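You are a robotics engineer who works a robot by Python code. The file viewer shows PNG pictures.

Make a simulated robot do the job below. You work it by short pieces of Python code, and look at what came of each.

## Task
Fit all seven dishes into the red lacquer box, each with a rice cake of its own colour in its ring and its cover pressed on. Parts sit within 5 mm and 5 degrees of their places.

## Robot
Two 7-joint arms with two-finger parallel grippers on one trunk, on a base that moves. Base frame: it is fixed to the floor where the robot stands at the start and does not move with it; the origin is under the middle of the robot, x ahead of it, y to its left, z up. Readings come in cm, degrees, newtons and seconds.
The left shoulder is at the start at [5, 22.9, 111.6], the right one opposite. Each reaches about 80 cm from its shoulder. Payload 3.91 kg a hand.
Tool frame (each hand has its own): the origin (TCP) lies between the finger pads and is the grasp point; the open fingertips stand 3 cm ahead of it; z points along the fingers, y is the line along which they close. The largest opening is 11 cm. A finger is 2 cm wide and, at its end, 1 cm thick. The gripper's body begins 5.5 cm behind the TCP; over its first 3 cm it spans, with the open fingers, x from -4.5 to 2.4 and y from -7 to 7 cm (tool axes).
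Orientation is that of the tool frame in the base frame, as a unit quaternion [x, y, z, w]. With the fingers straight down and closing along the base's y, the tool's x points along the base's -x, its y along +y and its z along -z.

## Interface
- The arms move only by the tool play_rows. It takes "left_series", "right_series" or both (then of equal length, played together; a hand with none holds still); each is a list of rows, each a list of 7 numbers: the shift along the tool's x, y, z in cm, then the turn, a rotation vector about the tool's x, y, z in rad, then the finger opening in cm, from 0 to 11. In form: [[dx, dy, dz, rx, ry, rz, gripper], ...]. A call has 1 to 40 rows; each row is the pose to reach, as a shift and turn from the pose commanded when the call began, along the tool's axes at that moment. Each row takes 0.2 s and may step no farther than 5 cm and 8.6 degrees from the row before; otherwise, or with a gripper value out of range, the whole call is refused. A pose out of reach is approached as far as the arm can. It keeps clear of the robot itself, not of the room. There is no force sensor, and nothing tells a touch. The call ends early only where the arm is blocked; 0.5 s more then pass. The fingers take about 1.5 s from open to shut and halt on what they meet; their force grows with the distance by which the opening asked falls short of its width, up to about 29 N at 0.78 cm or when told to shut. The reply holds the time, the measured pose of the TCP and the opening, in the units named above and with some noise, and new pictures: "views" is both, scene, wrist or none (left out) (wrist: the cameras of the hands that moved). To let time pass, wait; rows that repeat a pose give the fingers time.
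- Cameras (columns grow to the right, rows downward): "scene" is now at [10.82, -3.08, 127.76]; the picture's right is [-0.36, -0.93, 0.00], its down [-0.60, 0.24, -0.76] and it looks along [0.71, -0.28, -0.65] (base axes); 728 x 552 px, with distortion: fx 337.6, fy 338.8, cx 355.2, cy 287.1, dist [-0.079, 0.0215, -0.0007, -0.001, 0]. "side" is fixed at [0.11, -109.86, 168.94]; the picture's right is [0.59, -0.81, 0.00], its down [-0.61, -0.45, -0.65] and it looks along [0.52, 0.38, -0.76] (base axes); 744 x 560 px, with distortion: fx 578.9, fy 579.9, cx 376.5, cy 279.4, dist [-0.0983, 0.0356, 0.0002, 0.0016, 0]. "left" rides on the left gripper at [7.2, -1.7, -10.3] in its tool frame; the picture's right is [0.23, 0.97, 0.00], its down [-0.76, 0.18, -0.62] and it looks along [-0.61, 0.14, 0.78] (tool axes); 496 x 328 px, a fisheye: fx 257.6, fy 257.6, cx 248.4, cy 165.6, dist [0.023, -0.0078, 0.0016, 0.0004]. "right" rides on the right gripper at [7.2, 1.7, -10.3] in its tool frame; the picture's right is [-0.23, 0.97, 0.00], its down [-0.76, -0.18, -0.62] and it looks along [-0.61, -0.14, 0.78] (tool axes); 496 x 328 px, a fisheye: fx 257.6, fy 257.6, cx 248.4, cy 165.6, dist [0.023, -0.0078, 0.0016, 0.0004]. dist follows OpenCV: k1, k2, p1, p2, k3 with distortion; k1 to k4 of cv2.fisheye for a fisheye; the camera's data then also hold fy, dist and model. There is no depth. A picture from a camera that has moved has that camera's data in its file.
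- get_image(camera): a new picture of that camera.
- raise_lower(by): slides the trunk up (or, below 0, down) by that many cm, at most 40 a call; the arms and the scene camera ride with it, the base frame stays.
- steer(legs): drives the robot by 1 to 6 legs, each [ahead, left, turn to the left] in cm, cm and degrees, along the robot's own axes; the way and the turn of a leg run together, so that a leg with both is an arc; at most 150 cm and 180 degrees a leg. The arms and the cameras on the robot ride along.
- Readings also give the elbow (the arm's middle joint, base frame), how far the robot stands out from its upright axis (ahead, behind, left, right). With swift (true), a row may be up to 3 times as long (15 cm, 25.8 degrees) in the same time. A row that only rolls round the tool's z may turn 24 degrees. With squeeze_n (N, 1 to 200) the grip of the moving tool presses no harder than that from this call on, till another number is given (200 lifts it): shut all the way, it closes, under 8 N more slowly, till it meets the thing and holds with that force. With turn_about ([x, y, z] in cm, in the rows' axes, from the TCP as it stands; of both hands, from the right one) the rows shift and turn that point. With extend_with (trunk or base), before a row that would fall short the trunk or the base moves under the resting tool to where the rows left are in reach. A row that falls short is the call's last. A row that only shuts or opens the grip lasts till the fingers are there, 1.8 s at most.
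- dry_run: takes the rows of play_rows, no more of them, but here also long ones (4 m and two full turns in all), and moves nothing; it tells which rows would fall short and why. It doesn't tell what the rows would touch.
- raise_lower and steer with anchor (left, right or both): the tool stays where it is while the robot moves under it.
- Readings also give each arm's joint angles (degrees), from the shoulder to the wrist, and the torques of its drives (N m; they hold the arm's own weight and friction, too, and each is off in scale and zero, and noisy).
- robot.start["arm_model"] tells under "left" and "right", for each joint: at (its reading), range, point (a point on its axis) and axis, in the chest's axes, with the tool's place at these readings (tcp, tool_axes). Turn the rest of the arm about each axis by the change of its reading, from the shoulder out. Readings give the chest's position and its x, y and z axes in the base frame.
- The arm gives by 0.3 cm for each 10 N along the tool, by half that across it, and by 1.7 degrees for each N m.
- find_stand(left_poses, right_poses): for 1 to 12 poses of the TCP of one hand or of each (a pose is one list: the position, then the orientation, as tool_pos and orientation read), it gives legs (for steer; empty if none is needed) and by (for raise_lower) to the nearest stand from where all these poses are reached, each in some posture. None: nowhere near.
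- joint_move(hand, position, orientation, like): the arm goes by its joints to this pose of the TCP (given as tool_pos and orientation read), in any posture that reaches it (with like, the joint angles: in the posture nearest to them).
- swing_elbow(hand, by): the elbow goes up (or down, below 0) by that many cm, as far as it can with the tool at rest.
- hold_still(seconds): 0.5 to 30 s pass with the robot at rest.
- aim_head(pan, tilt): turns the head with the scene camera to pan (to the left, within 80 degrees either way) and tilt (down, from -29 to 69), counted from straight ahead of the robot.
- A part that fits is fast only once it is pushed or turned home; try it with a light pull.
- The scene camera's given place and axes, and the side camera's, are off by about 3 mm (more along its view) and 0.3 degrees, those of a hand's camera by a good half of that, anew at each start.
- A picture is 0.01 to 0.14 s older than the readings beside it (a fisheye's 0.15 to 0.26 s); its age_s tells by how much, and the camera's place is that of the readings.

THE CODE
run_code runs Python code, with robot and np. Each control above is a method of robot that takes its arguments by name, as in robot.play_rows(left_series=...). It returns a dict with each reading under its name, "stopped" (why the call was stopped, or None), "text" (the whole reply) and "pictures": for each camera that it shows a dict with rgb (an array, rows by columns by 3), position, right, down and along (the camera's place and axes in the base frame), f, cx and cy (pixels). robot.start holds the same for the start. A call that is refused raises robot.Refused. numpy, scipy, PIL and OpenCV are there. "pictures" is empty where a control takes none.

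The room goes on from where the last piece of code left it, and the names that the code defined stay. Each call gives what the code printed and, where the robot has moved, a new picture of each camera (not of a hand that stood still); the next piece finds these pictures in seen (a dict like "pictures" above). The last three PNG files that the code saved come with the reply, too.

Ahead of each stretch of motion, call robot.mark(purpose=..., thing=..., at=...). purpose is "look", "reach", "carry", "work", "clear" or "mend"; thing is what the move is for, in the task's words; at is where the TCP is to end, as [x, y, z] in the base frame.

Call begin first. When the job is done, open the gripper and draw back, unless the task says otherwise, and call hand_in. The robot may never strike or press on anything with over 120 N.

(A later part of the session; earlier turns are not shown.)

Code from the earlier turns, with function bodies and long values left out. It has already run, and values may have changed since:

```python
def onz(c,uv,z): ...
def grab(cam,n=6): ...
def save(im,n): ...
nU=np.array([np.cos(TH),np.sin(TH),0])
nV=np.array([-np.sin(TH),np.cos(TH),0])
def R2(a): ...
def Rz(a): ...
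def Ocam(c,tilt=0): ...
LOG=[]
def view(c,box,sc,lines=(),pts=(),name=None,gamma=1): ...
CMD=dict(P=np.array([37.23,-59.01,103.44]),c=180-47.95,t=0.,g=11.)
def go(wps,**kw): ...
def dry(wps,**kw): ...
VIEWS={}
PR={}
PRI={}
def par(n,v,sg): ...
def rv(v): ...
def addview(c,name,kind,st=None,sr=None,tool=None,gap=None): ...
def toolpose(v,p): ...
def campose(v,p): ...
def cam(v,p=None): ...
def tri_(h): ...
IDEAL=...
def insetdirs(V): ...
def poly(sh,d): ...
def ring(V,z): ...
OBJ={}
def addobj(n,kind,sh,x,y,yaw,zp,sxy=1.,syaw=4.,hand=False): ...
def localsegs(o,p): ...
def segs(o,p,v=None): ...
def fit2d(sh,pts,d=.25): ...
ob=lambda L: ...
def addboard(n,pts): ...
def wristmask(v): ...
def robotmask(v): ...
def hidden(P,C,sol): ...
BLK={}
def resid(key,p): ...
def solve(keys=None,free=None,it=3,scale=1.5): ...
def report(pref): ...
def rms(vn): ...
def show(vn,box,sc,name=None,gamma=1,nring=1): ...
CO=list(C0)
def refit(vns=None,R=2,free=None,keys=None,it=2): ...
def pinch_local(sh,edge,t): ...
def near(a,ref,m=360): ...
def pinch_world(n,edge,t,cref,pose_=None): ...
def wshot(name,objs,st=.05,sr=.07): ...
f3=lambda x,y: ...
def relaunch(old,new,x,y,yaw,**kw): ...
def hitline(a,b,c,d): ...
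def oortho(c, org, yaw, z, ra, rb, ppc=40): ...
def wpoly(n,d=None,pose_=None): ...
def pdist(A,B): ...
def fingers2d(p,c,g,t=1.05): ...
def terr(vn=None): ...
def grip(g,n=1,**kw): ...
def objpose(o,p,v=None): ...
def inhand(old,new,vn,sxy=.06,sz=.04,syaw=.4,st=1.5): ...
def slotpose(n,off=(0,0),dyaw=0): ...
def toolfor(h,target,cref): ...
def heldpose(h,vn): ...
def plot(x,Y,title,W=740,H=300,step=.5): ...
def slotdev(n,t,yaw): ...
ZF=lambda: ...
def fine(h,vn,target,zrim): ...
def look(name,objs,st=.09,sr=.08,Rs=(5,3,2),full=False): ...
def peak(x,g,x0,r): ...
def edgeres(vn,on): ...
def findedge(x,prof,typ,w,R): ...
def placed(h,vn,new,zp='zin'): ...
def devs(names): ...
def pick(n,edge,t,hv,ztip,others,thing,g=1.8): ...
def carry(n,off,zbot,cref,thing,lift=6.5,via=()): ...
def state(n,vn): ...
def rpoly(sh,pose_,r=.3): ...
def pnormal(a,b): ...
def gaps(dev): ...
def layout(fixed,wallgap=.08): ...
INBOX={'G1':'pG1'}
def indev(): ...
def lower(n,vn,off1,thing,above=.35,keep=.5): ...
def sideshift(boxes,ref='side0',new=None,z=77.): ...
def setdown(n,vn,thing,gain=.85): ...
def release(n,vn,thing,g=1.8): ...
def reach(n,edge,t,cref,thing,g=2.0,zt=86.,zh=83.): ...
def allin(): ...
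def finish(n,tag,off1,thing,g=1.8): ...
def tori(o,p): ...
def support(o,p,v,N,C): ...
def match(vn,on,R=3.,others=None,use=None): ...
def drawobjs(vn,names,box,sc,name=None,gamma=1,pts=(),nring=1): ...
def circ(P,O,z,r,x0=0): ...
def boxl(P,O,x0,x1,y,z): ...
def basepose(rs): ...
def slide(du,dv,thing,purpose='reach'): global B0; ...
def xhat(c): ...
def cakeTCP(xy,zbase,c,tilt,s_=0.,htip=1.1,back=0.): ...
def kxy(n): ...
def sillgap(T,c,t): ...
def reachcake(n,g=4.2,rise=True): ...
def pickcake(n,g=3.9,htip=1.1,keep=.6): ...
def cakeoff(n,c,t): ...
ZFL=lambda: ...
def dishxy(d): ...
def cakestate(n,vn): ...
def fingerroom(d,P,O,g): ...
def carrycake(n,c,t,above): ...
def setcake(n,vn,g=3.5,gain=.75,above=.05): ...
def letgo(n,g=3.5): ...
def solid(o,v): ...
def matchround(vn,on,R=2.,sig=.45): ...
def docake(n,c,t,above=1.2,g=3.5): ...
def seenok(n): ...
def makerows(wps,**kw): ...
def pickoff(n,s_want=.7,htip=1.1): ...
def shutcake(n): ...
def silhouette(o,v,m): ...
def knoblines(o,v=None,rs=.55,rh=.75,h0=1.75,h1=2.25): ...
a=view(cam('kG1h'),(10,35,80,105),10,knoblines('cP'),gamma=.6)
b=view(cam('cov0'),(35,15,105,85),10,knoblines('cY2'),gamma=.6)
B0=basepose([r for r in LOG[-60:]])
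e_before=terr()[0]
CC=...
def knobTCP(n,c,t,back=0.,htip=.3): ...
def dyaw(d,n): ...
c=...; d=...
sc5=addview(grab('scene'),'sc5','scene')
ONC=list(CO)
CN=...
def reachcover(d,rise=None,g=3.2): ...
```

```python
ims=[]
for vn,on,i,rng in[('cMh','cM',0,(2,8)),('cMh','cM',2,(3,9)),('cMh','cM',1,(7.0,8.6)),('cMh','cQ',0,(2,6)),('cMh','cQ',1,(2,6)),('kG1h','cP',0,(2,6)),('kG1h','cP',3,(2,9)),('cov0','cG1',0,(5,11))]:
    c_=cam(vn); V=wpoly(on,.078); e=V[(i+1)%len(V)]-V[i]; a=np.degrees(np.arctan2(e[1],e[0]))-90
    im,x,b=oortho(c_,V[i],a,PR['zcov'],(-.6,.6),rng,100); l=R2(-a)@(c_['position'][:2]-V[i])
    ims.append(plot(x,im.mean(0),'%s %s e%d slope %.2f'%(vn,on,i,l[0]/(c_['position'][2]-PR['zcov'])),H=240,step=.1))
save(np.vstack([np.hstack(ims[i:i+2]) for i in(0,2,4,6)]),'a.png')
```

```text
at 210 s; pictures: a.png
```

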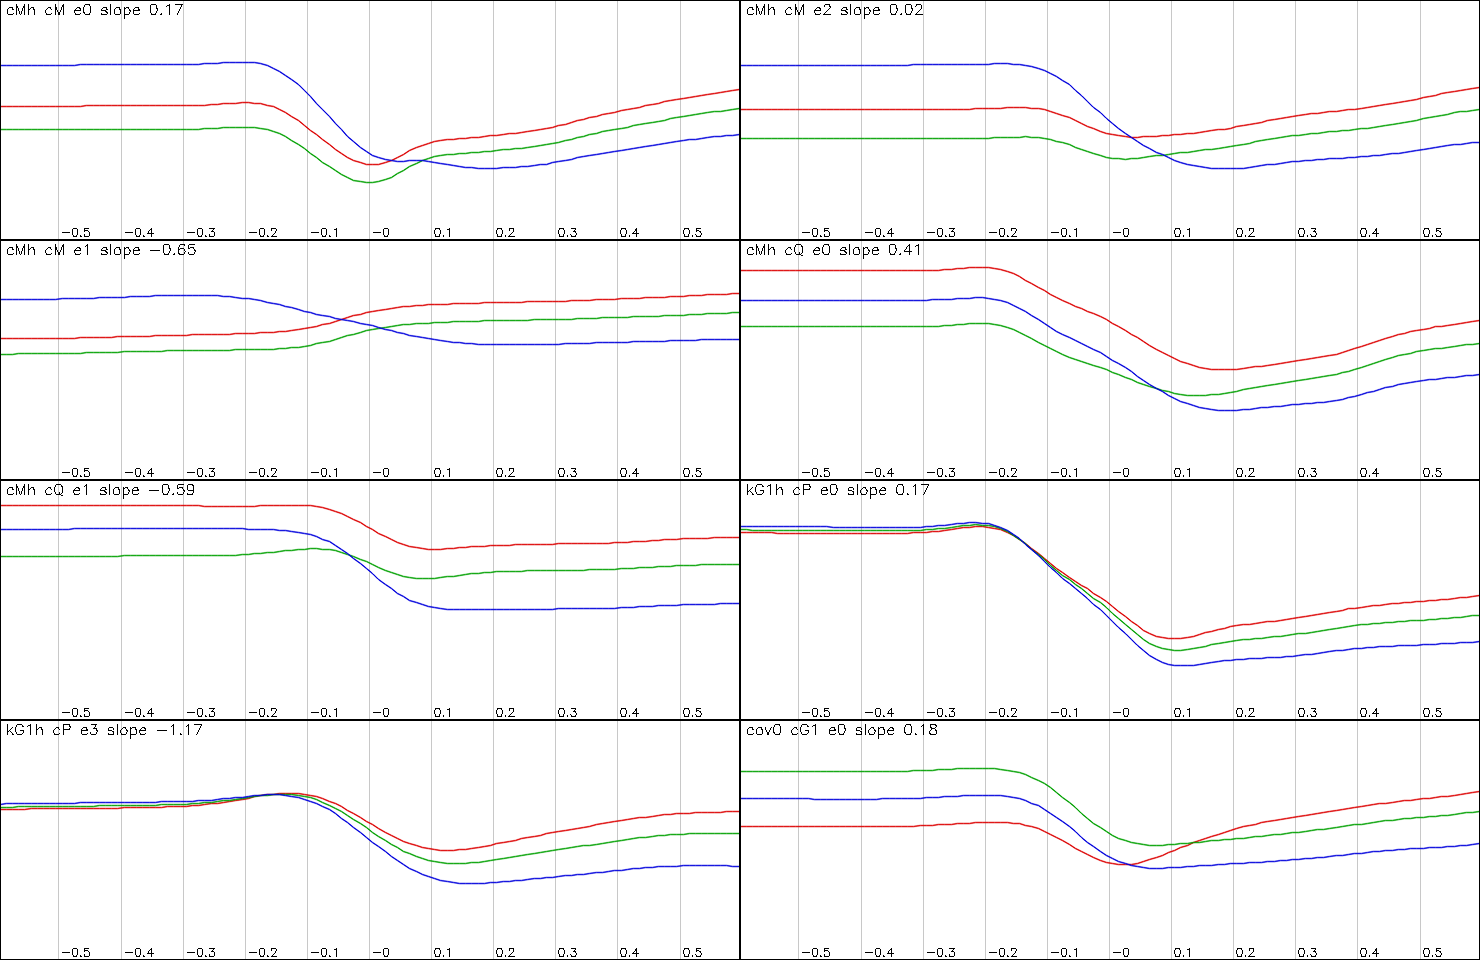

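```python
for k in IDEAL: par('c'+k+'_',0,1); PR.pop('c'+k+'_'); PRI.pop('c'+k+'_'); par('c'+k,.078,.001)
_res=resid
def resid(key,p):
    r=_res(key,p); b=BLK[key]; return r+b['bias'] if 'bias' in b else r
def addbias(vn,on):
    key=(vn,on)
    if key not in BLK: return
    b=BLK[key]; b.pop('bias',None); v=VIEWS[vn]; o=OBJ[on]; S,_=segs(o,PR,v); C=campose(v,PR)[1]; k='c'+o['sh']
    r0=_res(key,PR); PR[k]+=.05; g=(_res(key,PR)-r0)/.05; PR[k]-=.05
    e=S[:,1]-S[:,0]; out=np.cross(e/np.linalg.norm(e,axis=1)[:,None],[0,0,1.]); d=C-S[:,0]; sl=(d*out).sum(1)/d[:,2]
    b['bias']=g*np.interp(sl,[-.2,0,.15],[.015,.03,.075])[b['ids']]; b['sig']=np.minimum(b['sig'],.55)
_match3=match
def match(vn,on,R=3.,others=None,use=None):
    n=_match3(vn,on,R,others,use)
    if OBJ[on]['kind']=='cover': addbias(vn,on)
    return n
for k in list(BLK):
    if OBJ[k[1]]['kind']=='cover': addbias(*k)
solve([k for k in BLK if k[1] in CO+['bC']],lambda n:n[0]=='c' or n.startswith(('v_cMh','v_sc5','v_cov0','zcov','bC')),2); report(['cM','zcov','v_cMh']); edgeres('cMh','cM')
def pickcover(d,htip=.3):
    n,c,t=CC[d]; e,er=terr(n+'h'); W=knobTCP(n,c,t,0,htip); T=W-e*[.5,.5,.7]; assert np.linalg.norm((T-CMD['P'])[:2])<1.2
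    robot.mark(purpose='reach',thing=CN[d],at=[float(x) for x in W])
    go([(T,c,t,CMD['g'])],vmax=1.1,ease=1.5,soft=0)
    r=grip(0,2,squeeze_n=200); assert 1.1<r['left_finger_gap']<1.85
    ONC.remove(n); relaunch(n,n+'c',PR[n+'.x'],PR[n+'.y'],PR[n+'.yaw'],sxy=.3,syaw=2)
    look(n+'g',[n+'c']+ONC+['bC'],Rs=(5,3,2)); edgeres(n+'g',n+'c')
    inhand(n+'c','h'+n,n+'g',sxy=.04,sz=.03,syaw=.3,st=.4); report([n,n+'c','h'+n])
def dishpose(d): o=INBOX[d]; return np.array([PR[o+'.x'],PR[o+'.y'],PR[o+'.yaw']])
def heldrel(h,c,t):
    F=Ocam(c,t)@np.diag([1,-1,-1.]); piv=np.array([0,0,-2.]); Rt=rv(np.radians([PR[h+'.rx'],PR[h+'.ry'],0])); R=F@Rt@Rz(PR[h+'.yaw'])
    return F@(piv+Rt@(np.array([PR[h+'.'+k] for k in 'xyz'])-piv)),np.degrees(np.arctan2(R[1,0],R[0,0]))
SYM={'Q':90,'P':180}; COVERED={}
def boxobjs(): return [COVERED.get(d,INBOX[d]) for d in INBOX]+['box']
def coverstate(d,vn):
    n=CC[d][0]; t,yaw,R=heldpose('h'+n,vn); D=dishpose(d); dv=t[:2]-D[:2]; dy=near(yaw-D[2],0,SYM.get(d,360))
    print('cover-dish',dv,'(box)',R2(20)@dv,'yaw %.2f'%dy,'top above rim %.2f'%(t[2]-PR['zin']),'tilt',np.degrees(R[:2,2]),'err',terr(vn)[0]); return dv,dy,t[2]-PR['zin']
def carrycover(d,above=1.4):
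    n,c,t=CC[d]; h='h'+n; D=dishpose(d); _,y0=heldrel(h,CMD['c'],t); c2=CMD['c']+near(D[2]-y0,10,SYM.get(d,360)); off,_=heldrel(h,c2,t)
    T=np.r_[D[:2],PR['zin']+above]-off; P0_=CMD['P'].copy(); O=Ocam(CMD['c'],t); zt=T[2]-above+(4.4 if COVERED else 3.2)
    wps=[(P0_-O[:,2]*4.5,CMD['c'],t,0),(np.r_[P0_[:2]+.35*(T[:2]-P0_[:2]),zt],CMD['c']+.35*(c2-CMD['c']),t,0),(np.r_[T[:2],zt],c2,t,0),(T,c2,t,0)]
    tx=dry(wps); assert tx.startswith('every'),tx
    robot.mark(purpose='carry',thing=CN[d],at=[T[0],T[1],T[2]-above+.3])
    go(wps,vmax=[2.2,3.6,3.6,.9],soft=2)
    look(n+'p',[h]+boxobjs(),Rs=(5,3,2)); report([h]); edgeres(n+'p',h); return coverstate(d,n+'p')
pickcover('M'); show('cMg',(0,0,496,260),3,'b.png')
dv,dy,h=carrycover('M')
show('cMp',(0,0,496,260),3,'a.png');
```

```text
cM=0.08(0.01)  cM.x=55.90(0.02)  cM.y=-100.47(0.02)  cM.yaw=-134.04(0.19)
zcov=75.54(0.01)
v_cMh.x=0.20(0.02)  v_cMh.rx=0.03(0.07)  v_cMh.y=0.05(0.02)  v_cMh.ry=-0.09(0.06)  v_cMh.z=0.15(0.02)  v_cMh.rz=0.03(0.05)
cMh cM {0: (19, -0.37), 1: (10, -0.1), 2: (17, -0.1)}
t 211.2 P [  55.68 -100.52   78.77] err [-0.254  0.016 -0.222] rot [ 0.15  -0.061  0.051] gap 3.2 q [79.5, 47.4, -100.3, 89.8, -97.6, 72.1, -42.2] elb 107.18 cz 111.59
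t 212.2 P [  55.66 -100.54   78.77] err [-0.274 -0.004 -0.222] rot [ 0.195 -0.166  0.006] gap 1.67 q [79.4, 47.4, -100.3, 89.8, -97.6, 72.1, -42.2] elb 107.18 cz 111.58
cMg {'cMc': (40, 0.35), 'cG1': (11, 0.34), 'cY1': (14, 0.54), 'cQ': (36, 0.34), 'bC': (60, 0.11)}
cMg cMc {0: (11, 0.03), 1: (11, -0.34), 2: (18, -0.19)}
cM=0.08(0.01)  cM.x=55.90(0.02)  cM.y=-100.47(0.02)  cM.yaw=-134.04(0.19)
cMc.x=55.85(0.03)  cMc.y=-100.50(0.02)  cMc.yaw=-134.09(0.19)
hcM.x=-0.10(nan)  hcM.y=0.03(nan)  hcM.yaw=-0.08(nan)  hcM.z=-3.09(nan)  hcM.rx=-0.07(nan)  hcM.ry=-0.29(nan)
t 217.1 P [ 51.13 -45.34  82.99] err [-0.101  0.001 -0.057] rot [ 0.436 -0.371  0.208] gap 1.67 q [82.4, 140.8, -108.1, 110.5, -93.1, 66.3, -137.3] elb 114.22 cz 111.57
cMp {'hcM': (45, 0.46), 'pY1': (3, 0.16), 'pQ': (1, 0.0), 'pP': (4, 0.03), 'pM': (13, 0.47), 'box': (76, 0.14)}
hcM.x=-0.04(0.02)  hcM.y=0.05(0.02)  hcM.yaw=-0.02(0.19)  hcM.z=-3.07(0.03)  hcM.rx=0.12(0.30)  hcM.ry=0.10(0.34)
cMp hcM {0: (14, 0.56), 1: (12, 0.24), 2: (19, 0.63)}
cover-dish [-0.14   0.067] (box) [-0.155  0.015] yaw 0.20 top above rim 1.38 tilt [-0.493 -0.375] err [-0.124  0.087 -0.044]
at 217 s; pictures: scene, left, side, b.png, a.png
```

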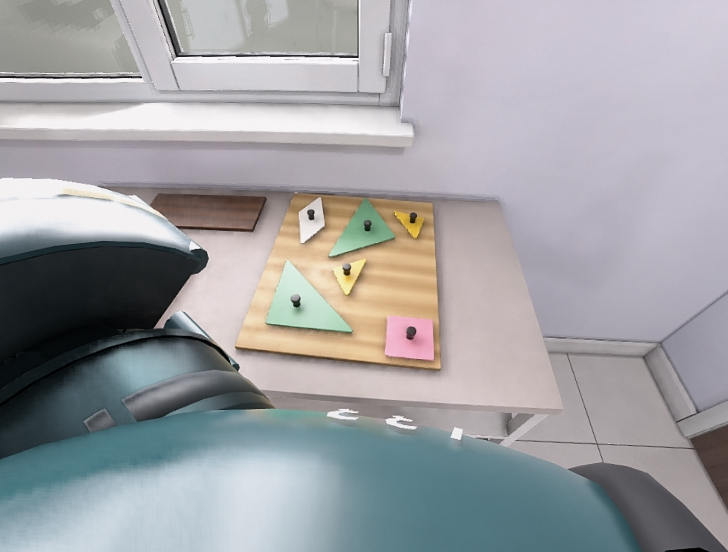

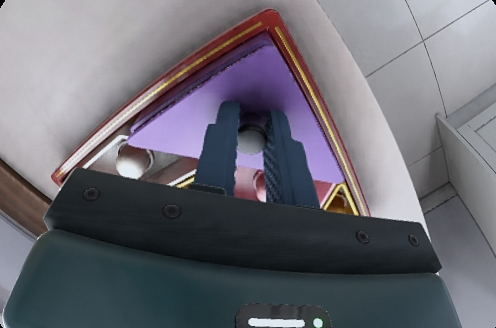

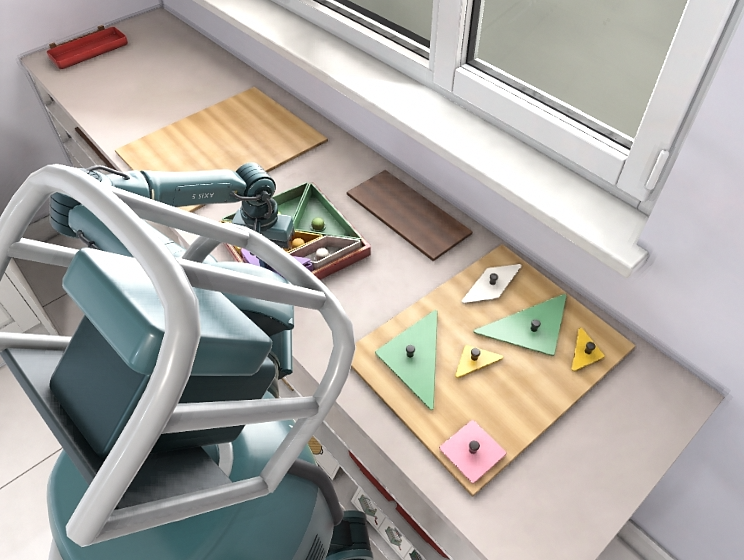

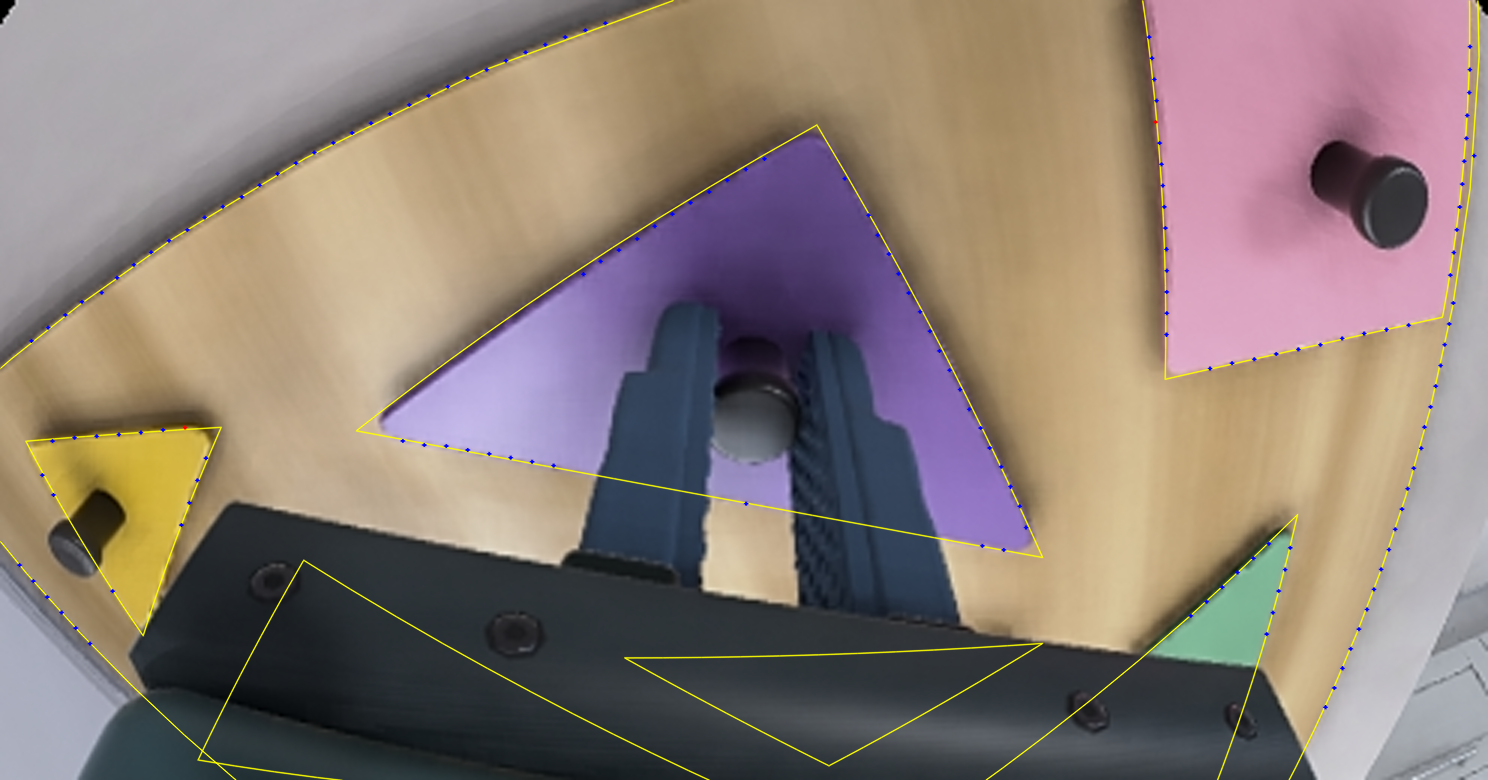

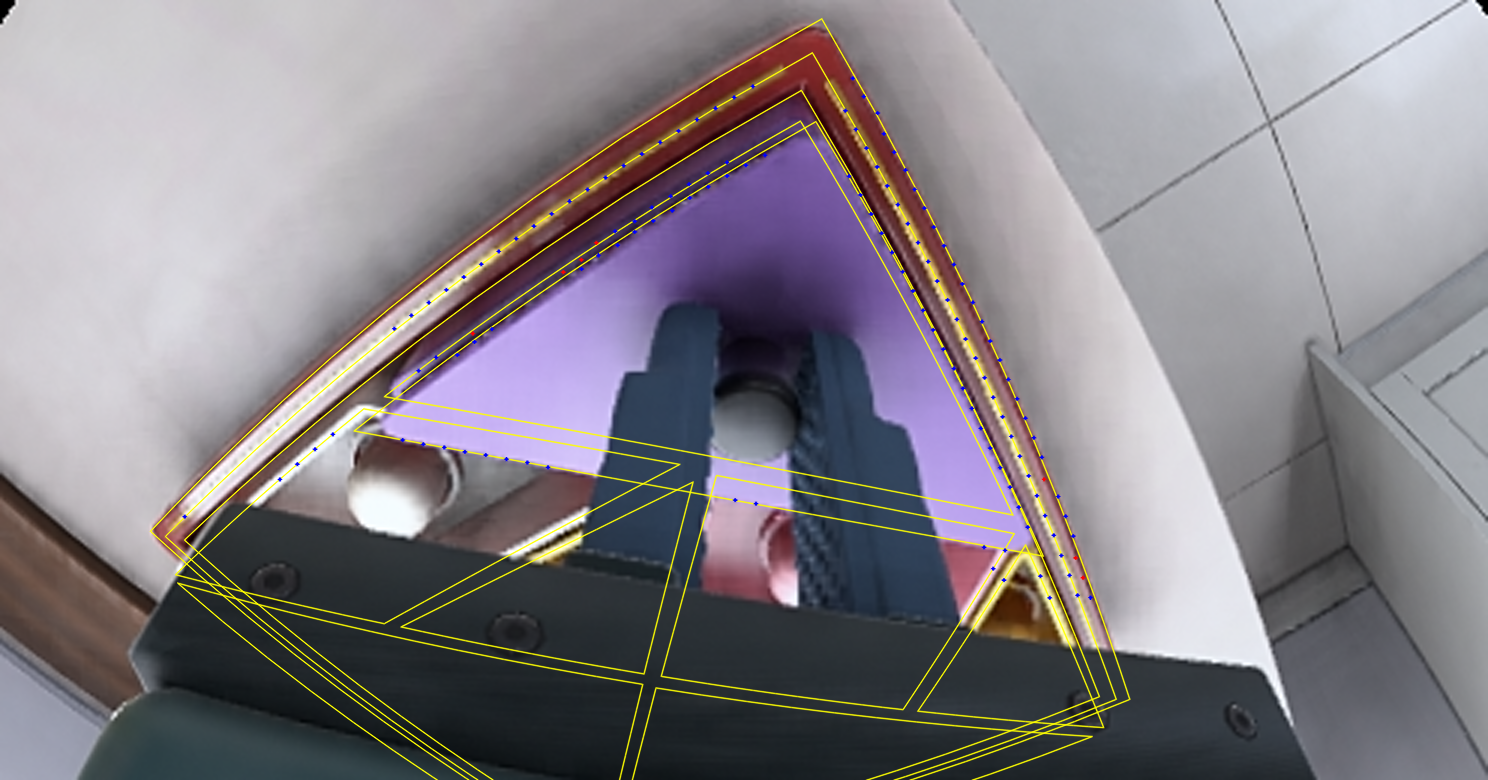

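```python
import inspect
show('cMp',(100,40,420,300),4,'a.png')
view(VIEWS['cMp'],(0,0,496,328),2.5,name='b.png')
report(['hcM','pM','v_cMp'])
print(LOG[-1]['left_joint torques'])
```

```text
hcM.x=-0.04(0.02)  hcM.y=0.05(0.02)  hcM.yaw=-0.02(0.19)  hcM.z=-3.07(0.03)  hcM.rx=0.12(0.30)  hcM.ry=0.10(0.34)
pM.x=51.33(0.00)  pM.y=-45.33(0.00)  pM.yaw=-154.63(0.02)
v_cMp.x=-0.02(0.01)  v_cMp.rx=0.00(0.08)  v_cMp.y=0.09(0.01)  v_cMp.ry=0.02(0.08)  v_cMp.z=0.01(0.04)  v_cMp.rz=-0.07(0.05)
[-5.53, 2.06, 5.66, 0.03, 0.08, 0.16, 0.05]
at 217 s; pictures: a.png, b.png
```

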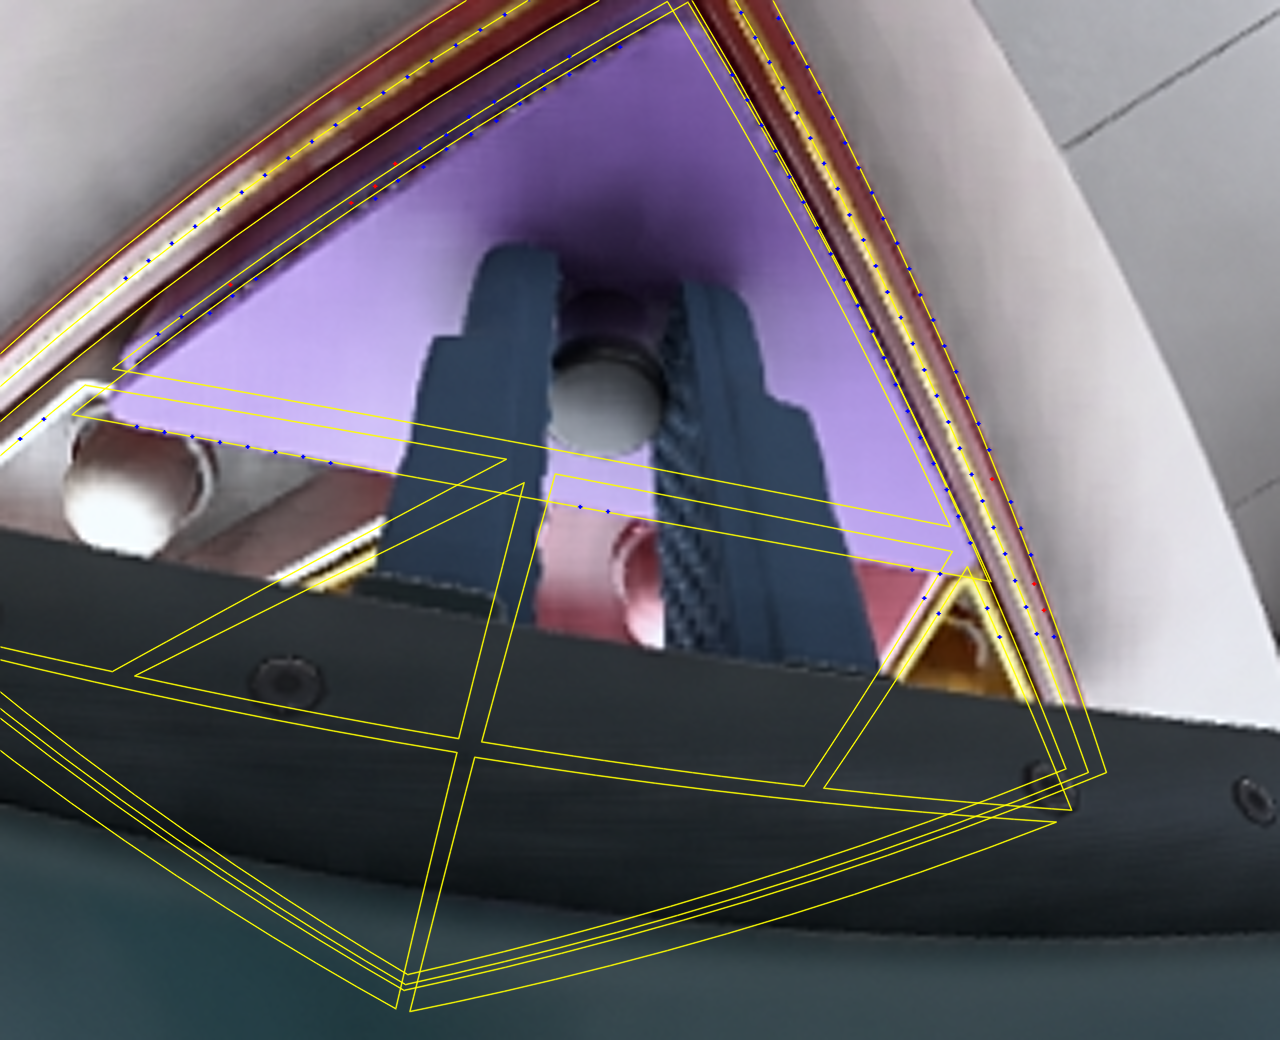

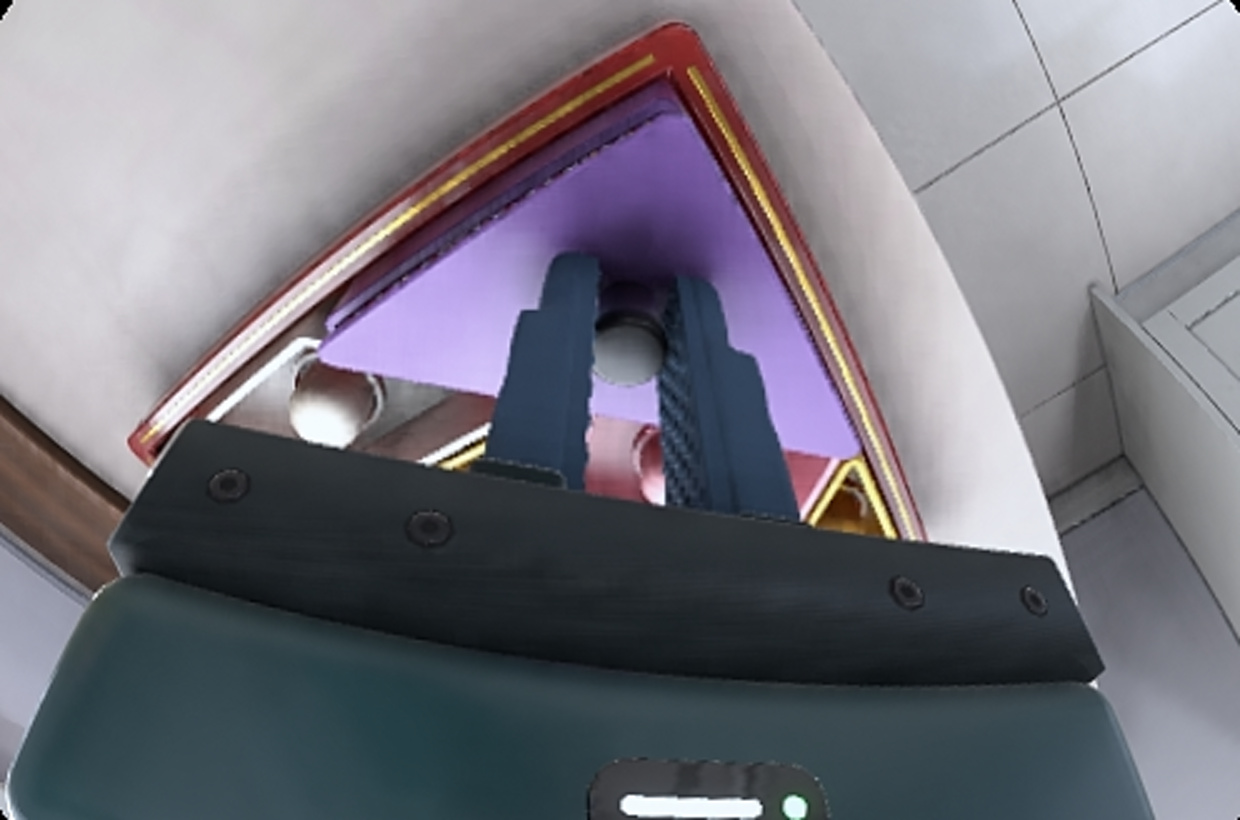

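```python
AM=robot.start['arm_model']['left']
def jac(r):
    q=np.radians(np.array(r['left_joint angles'])-AM['at']); R=np.eye(3); t=np.zeros(3); ax=[];pt=[]
    for i in range(7):
        a=np.array(AM['axis'][i],float); a/=np.linalg.norm(a); p=np.array(AM['point'][i],float)
        aw=R@a; pw=R@p+t; ax.append(aw); pt.append(pw); Ri=rv(aw*q[i]); t=Ri@(t-pw)+pw; R=Ri@R
    tcp=R@np.array(AM['tcp'])+t; C=np.array(r['chest axes']).T
    return np.array([C@np.cross(a,(tcp-p)/100) for a,p in zip(ax,pt)]),C@tcp+r['chest position']
def force(r,r0):
    """force of the hand on the world (N, base axes), from the change of the torques"""
    J,_=jac(r); d=np.array(r['left_joint torques'])-r0['left_joint torques']
    return np.linalg.lstsq(J,d,rcond=None)[0],float(J[:,2]@d/(J[:,2]@J[:,2])),d
print(jac(LOG[-1]))
for r in LOG[-6:]: print(r['left_joint torques'])
dvv=np.array([-0.11,0.08]); T=CMD['P']+np.r_[-.8*dvv,-(h-.85)]
robot.mark(purpose='carry',thing=CN['M'],at=[T[0],T[1],T[2]-.55])
go([(T,CMD['c']-.15,0,0)],vmax=.5,soft=2)
print(LOG[-1]['left_joint torques'])
look('cMq',['hcM']+boxobjs()); report(['hcM','v_cMq']); edgeres('cMq','hcM'); dv,dy,h=coverstate('M','cMq')
view(VIEWS['cMq'],(100,0,400,230),4,name='b.png');
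```

```text
(array([[ 0.193, -0.211, -0.002],
       [-0.221,  0.295,  0.049],
       [ 0.31 , -0.013,  0.283],
       [-0.077, -0.37 ,  0.003],
       [-0.051, -0.166, -0.002],
       [-0.182,  0.056, -0.001],
       [ 0.   , -0.   , -0.   ]]), array([ 51.083, -45.153,  82.919]))
[1.08, 0.81, 6.04, -0.06, 0.1, 0.13, -0.03]
[1.2, 1.19, 5.42, 0.05, 0.11, -0.01, -0.05]
[12.52, 1.01, 5.89, 0.63, -0.03, -0.01, 0.06]
[10.9, 0.46, 5.17, -0.01, -0.05, -0.12, 0.01]
[11.35, 0.85, 4.97, 0.2, 0.02, 0.04, 0.01]
[-5.53, 2.06, 5.66, 0.03, 0.08, 0.16, 0.05]
t 218.4 P [ 51.34 -45.33  82.51] err [ 0.021  0.075 -0.007] rot [ 0.137 -0.087 -0.003] gap 1.67 q [82.7, 140.0, -109.0, 109.7, -93.0, 65.7, -137.7] elb 113.96 cz 111.57
[-5.86, 1.96, 5.69, -0.28, 0.04, 0.11, 0.01]
cMq {'hcM': (39, 0.41), 'pY1': (3, 0.02), 'pQ': (1, 0.03), 'pP': (3, 0.03), 'box': (77, 0.14)}
hcM.x=-0.02(0.01)  hcM.y=0.05(0.01)  hcM.yaw=-0.07(0.16)  hcM.z=-3.06(0.03)  hcM.rx=0.16(0.26)  hcM.ry=0.32(0.32)
v_cMq.x=-0.02(0.01)  v_cMq.rx=-0.00(0.08)  v_cMq.y=0.01(0.01)  v_cMq.ry=-0.00(0.08)  v_cMq.z=-0.01(0.04)  v_cMq.rz=0.01(0.05)
cMq hcM {0: (9, 0.58), 1: (11, 0.21), 2: (19, 0.4)}
cover-dish [ 0.045 -0.029] (box) [ 0.053 -0.012] yaw -0.13 top above rim 0.89 tilt [-0.447 -0.127] err [ 0.004  0.081 -0.022]
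at 218 s; pictures: scene, left, side, b.png
```

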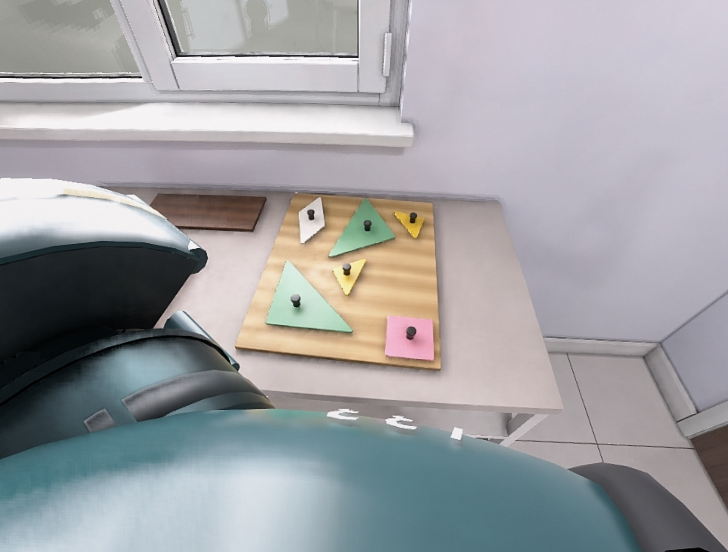

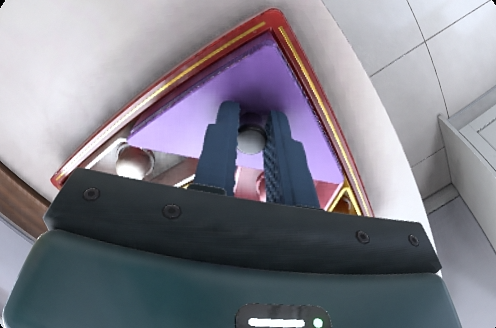

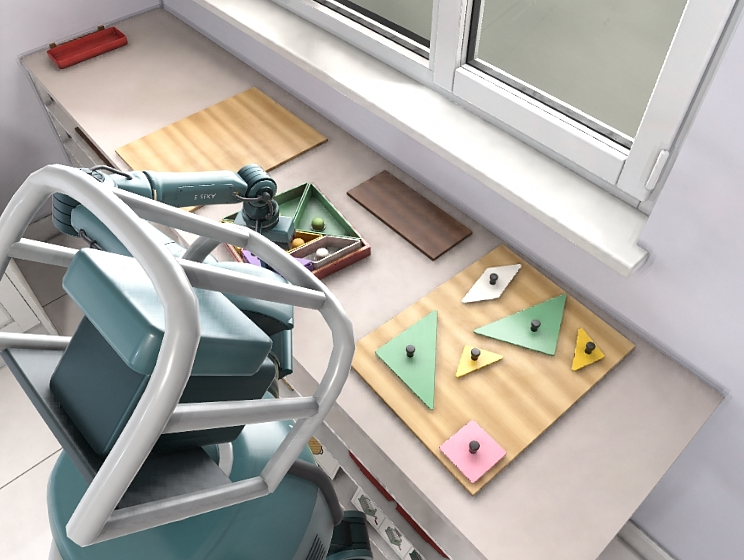

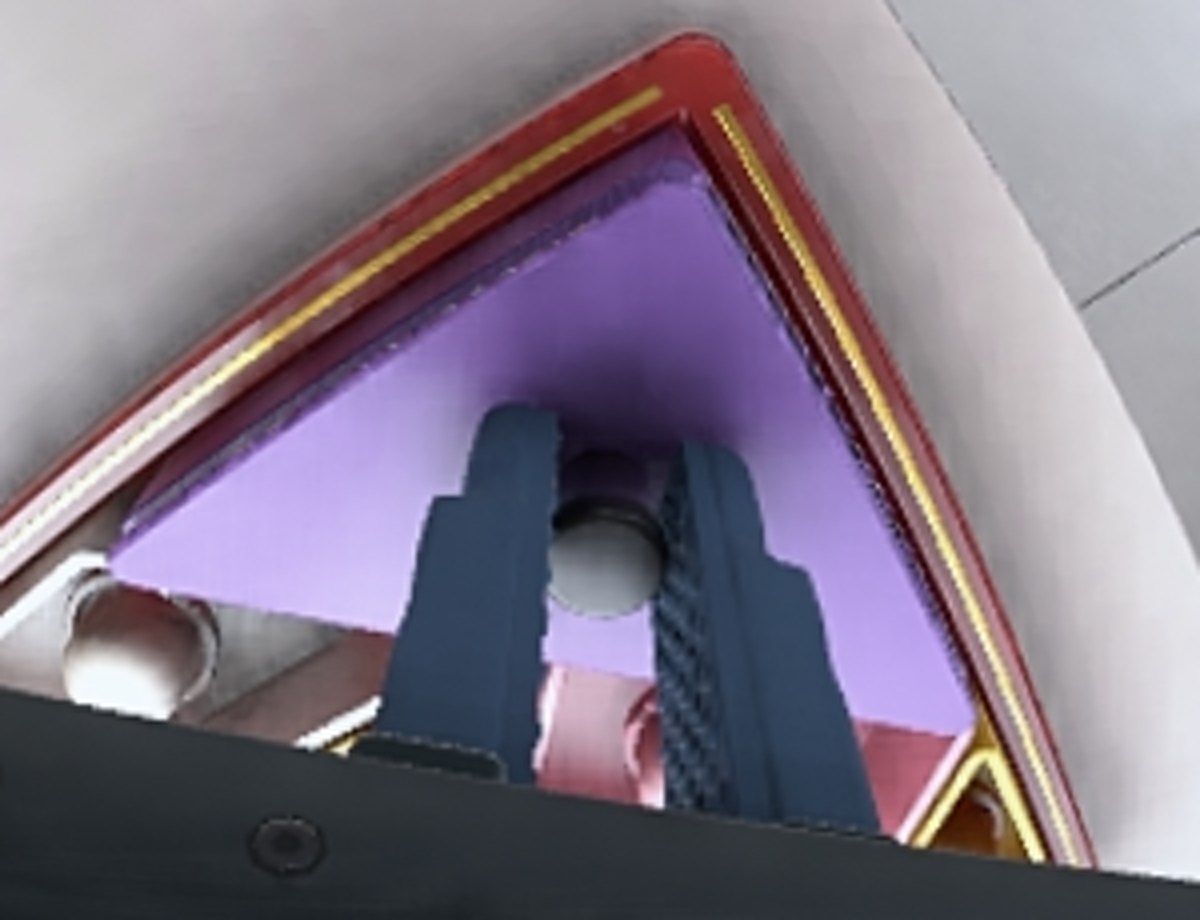

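```python
r0=LOG[-1]; ZS=CMD['P'][2]-(h-.3); T=np.r_[CMD['P'][:2]+[-.04,0.01],ZS-.5]; print('seat z',ZS)
robot.mark(purpose='work',thing=CN['M'],at=[T[0],T[1],ZS])
go([(T,CMD['c'],0,0)],vmax=.25,soft=2)
print(LOG[-1]['left_joint torques'],force(LOG[-1],r0))
relaunch('hcM','hcM2',PR['hcM.x'],PR['hcM.y'],PR['hcM.yaw'],sxy=.1,syaw=1,hand=True)
for k,s in (('z',.15),('rx',1.5),('ry',1.5)): par('hcM2.'+k,PR['hcM.'+k],s)
look('cMr',['hcM2']+[o for o in boxobjs() if o!='pM'],st=.3,sr=.3); report(['hcM2','v_cMr']); edgeres('cMr','hcM2')
t_,y_,R_=heldpose('hcM2','cMr'); print(t_[:2]-dishpose('M')[:2],t_[2]-PR['zin'],np.degrees(R_[:2,2]))
view(VIEWS['cMr'],(100,0,400,230),4,name='b.png');
```

```text
seat z 81.93056120922769
t 220.3 P [ 51.28 -45.39  82.05] err [0.001 0.005 0.619] rot [ 0.1   -0.447 -0.003] gap 1.67 q [80.0, 138.9, -110.2, 109.5, -91.8, 61.9, -137.5] elb 114.98 cz 111.7
[-5.8, 1.28, 1.33, -1.03, -0.3, 0.24, 0.0] (array([  0.978,   1.72 , -16.736]), -15.536567598366643, array([ 0.06, -0.68, -4.36, -0.75, -0.34,  0.13, -0.01]))
cMr {'hcM2': (49, 0.26), 'pQ': (2, 0.06), 'pP': (2, 0.03), 'box': (75, 0.15)}
hcM2.x=0.07(0.02)  hcM2.y=-0.03(0.03)  hcM2.yaw=0.20(0.27)  hcM2.z=-2.82(0.09)  hcM2.rx=0.78(0.47)  hcM2.ry=2.14(1.13)
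v_cMr.x=-0.07(0.03)  v_cMr.rx=-0.03(0.25)  v_cMr.y=-0.02(0.02)  v_cMr.ry=-0.04(0.28)  v_cMr.z=-0.15(0.05)  v_cMr.rz=0.01(0.09)
cMr hcM2 {0: (17, 0.15), 1: (12, 0.13), 2: (20, 0.19)}
[-0.142 -0.075] 0.5247102155572492 [-2.76  -0.284]
at 220 s; pictures: scene, left, side, b.png
```

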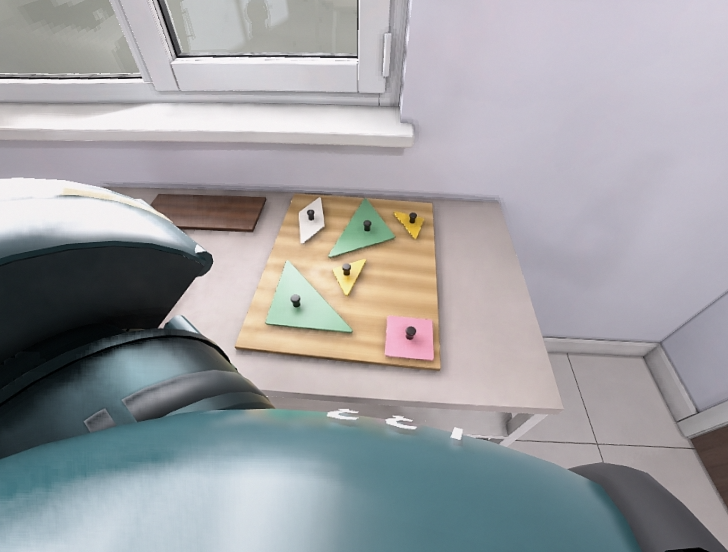

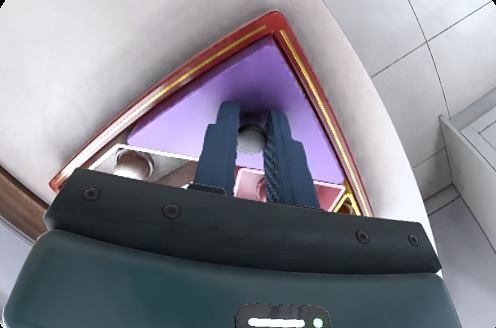

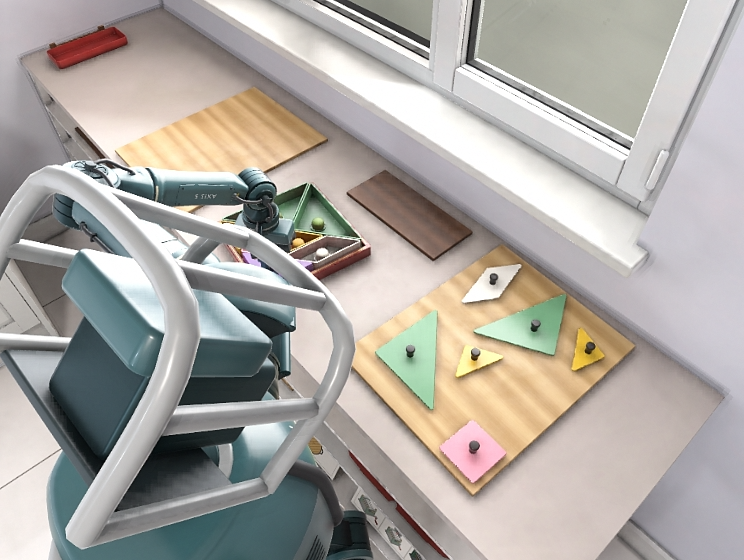

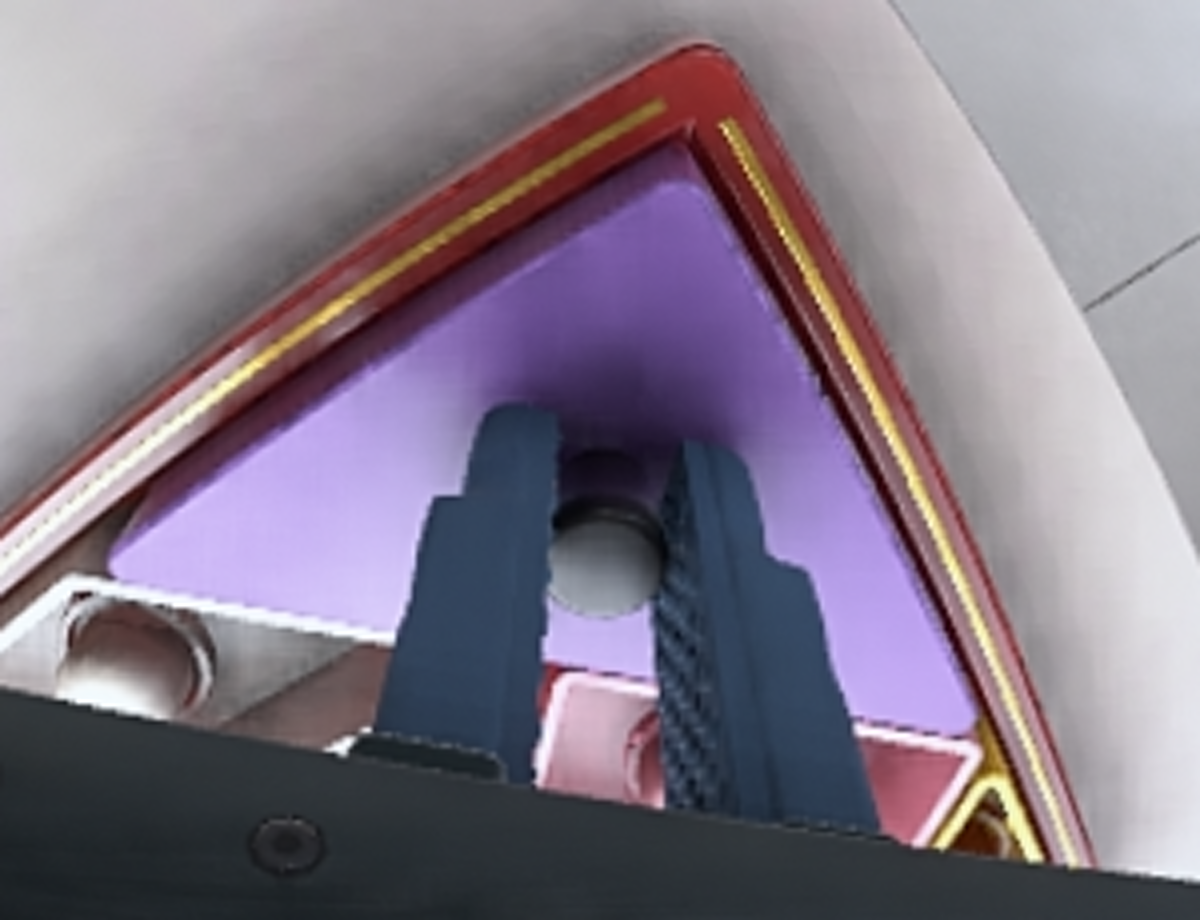

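```python
T=np.r_[CMD['P'][:2],ZS-.95]
go([(T,CMD['c'],0,0)],vmax=.25,soft=2)
print(LOG[-1]['left_joint torques'],force(LOG[-1],r0))
look('cMs',['hcM2']+[o for o in boxobjs() if o!='pM'],st=.3,sr=.3); report(['hcM2','v_cMs']); edgeres('cMs','hcM2')
for vn in ('cMq','cMr','cMs'):
    P_,O_=toolpose(VIEWS[vn],PR); print(vn,P_,VIEWS[vn]['tool'][0],cam(vn)['position'])
view(VIEWS['cMs'],(100,0,400,230),4,name='b.png');
```

```text
t 221.8 P [ 51.28 -45.38  82.04] err [0.001 0.015 1.059] rot [ 0.125 -0.559 -0.003] gap 1.67 q [79.9, 138.8, -110.3, 109.3, -91.8, 61.7, -137.5] elb 114.67 cz 111.7
[-6.02, 1.53, -0.44, -1.18, -0.5, -0.01, -0.04] (array([  0.597,   2.69 , -22.352]), -21.363562411318895, array([-0.16, -0.43, -6.13, -0.9 , -0.54, -0.12, -0.05]))
cMs {'hcM2': (49, 0.22), 'pY1': (1, 0.11), 'pQ': (2, 0.08), 'pP': (2, 0.0), 'box': (74, 0.14)}
hcM2.x=0.08(0.02)  hcM2.y=-0.04(0.02)  hcM2.yaw=0.16(0.20)  hcM2.z=-2.82(0.08)  hcM2.rx=0.81(0.35)  hcM2.ry=2.35(1.07)
v_cMs.x=-0.07(0.03)  v_cMs.rx=-0.02(0.25)  v_cMs.y=-0.02(0.02)  v_cMs.ry=-0.03(0.28)  v_cMs.z=-0.14(0.05)  v_cMs.rz=0.00(0.08)
cMs hcM2 {0: (18, -0.01), 1: (12, -0.01), 2: (19, 0.13)}
cMq [ 51.323 -45.324  82.496] [ 51.34 -45.33  82.51] [ 45.694 -49.944  92.751]
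cMr [ 51.208 -45.409  81.896] [ 51.28 -45.39  82.05] [ 45.507 -50.018  92.117]
cMs [ 51.206 -45.404  81.899] [ 51.28 -45.38  82.04] [ 45.487 -50.018  92.107]
at 222 s; pictures: scene, side, b.png
```

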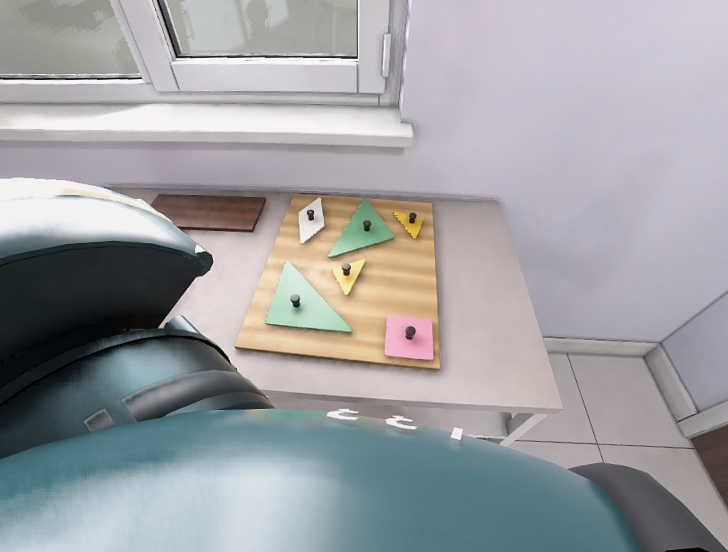

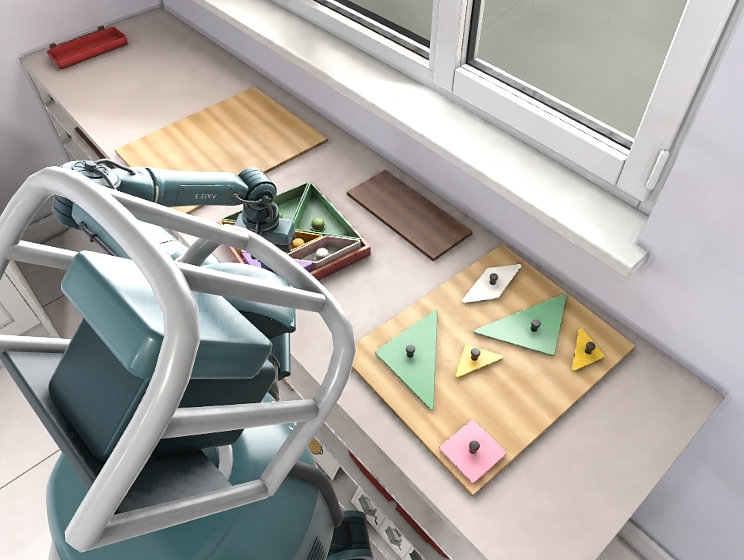

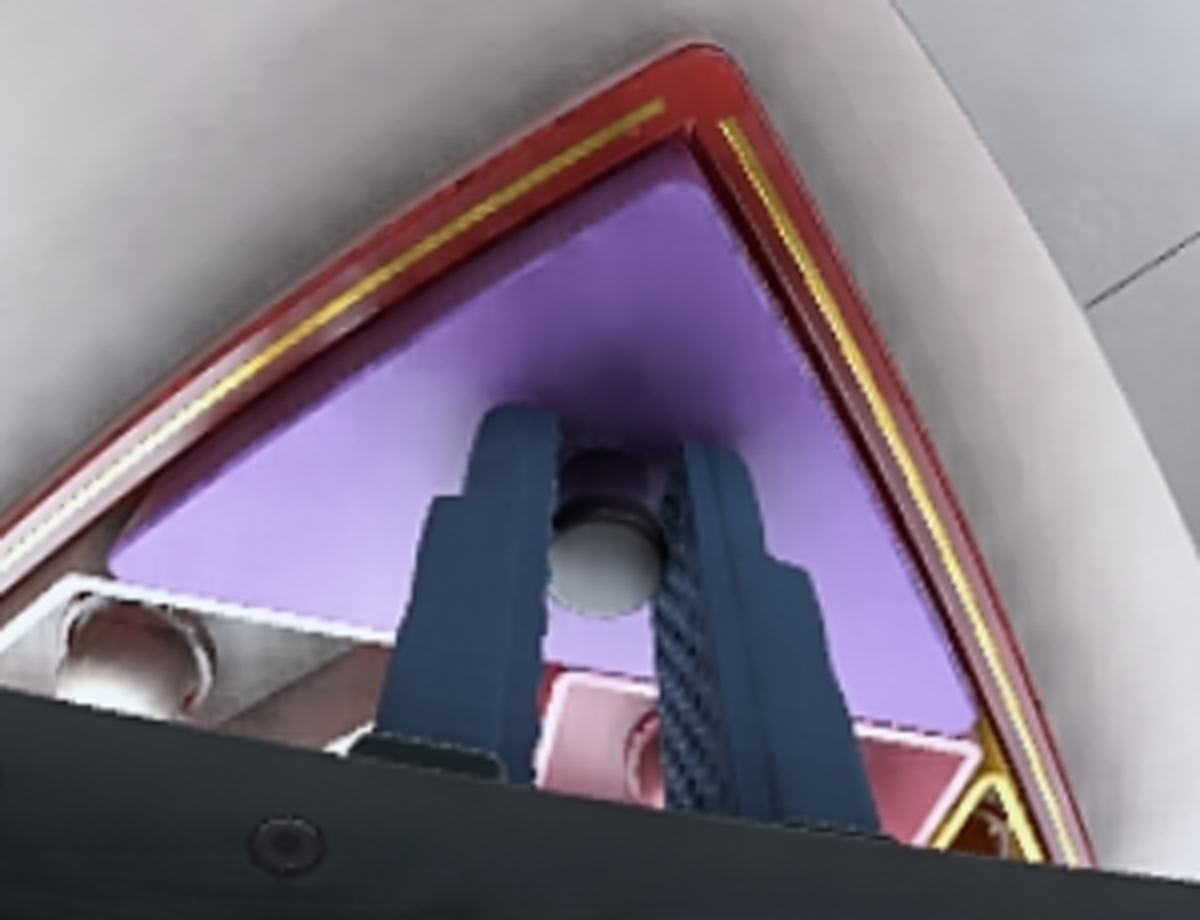

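```python
T=np.r_[CMD['P'][:2],ZS+.45]
robot.mark(purpose='work',thing=CN['M'],at=[float(x) for x in T])
go([(T,CMD['c'],0,0)],vmax=.45,soft=2)
print(LOG[-1]['left_joint torques'],force(LOG[-1],r0))
look('cMt',['hcM2']+[o for o in boxobjs() if o!='pM'],st=.3,sr=.3); report(['hcM2','v_cMt']); edgeres('cMt','hcM2')
for vn in ('cMq','cMs','cMt'):
    P_,O_=toolpose(VIEWS[vn],PR); print(vn,P_,VIEWS[vn]['tool'][0],cam(vn)['position'])
view(VIEWS['cMt'],(100,0,400,230),4,name='b.png');
```

```text
t 223.5 P [ 51.35 -45.23  82.51] err [0.071 0.165 0.129] rot [ 0.025 -0.112 -0.114] gap 1.67 q [79.1, 139.3, -108.9, 109.8, -91.0, 62.5, -137.8] elb 115.4 cz 111.7
[-6.36, 2.36, 5.72, -0.51, 0.07, 0.38, 0.12] (array([-1.054,  0.698,  1.324]), 0.46480771371723034, array([-0.5 ,  0.4 ,  0.03, -0.23,  0.03,  0.27,  0.11]))
cMt {'hcM2': (37, 0.17), 'pY1': (2, 0.07), 'pQ': (1, 0.04), 'pP': (3, 0.02), 'box': (76, 0.14)}
hcM2.x=0.07(0.01)  hcM2.y=-0.05(0.02)  hcM2.yaw=0.10(0.17)  hcM2.z=-2.86(0.08)  hcM2.rx=1.33(0.29)  hcM2.ry=2.25(1.02)
v_cMt.x=-0.12(0.03)  v_cMt.rx=0.02(0.25)  v_cMt.y=-0.06(0.02)  v_cMt.ry=0.02(0.29)  v_cMt.z=-0.08(0.06)  v_cMt.rz=-0.04(0.08)
cMt hcM2 {0: (16, -0.07), 1: (2, -0.09), 2: (19, 0.05)}
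cMq [ 51.323 -45.324  82.496] [ 51.34 -45.33  82.51] [ 45.694 -49.944  92.751]
cMs [ 51.206 -45.404  81.899] [ 51.28 -45.38  82.04] [ 45.487 -50.018  92.107]
cMt [ 51.231 -45.294  82.433] [ 51.35 -45.23  82.51] [ 45.587 -49.883  92.695]
at 224 s; pictures: scene, left, side, b.png
```

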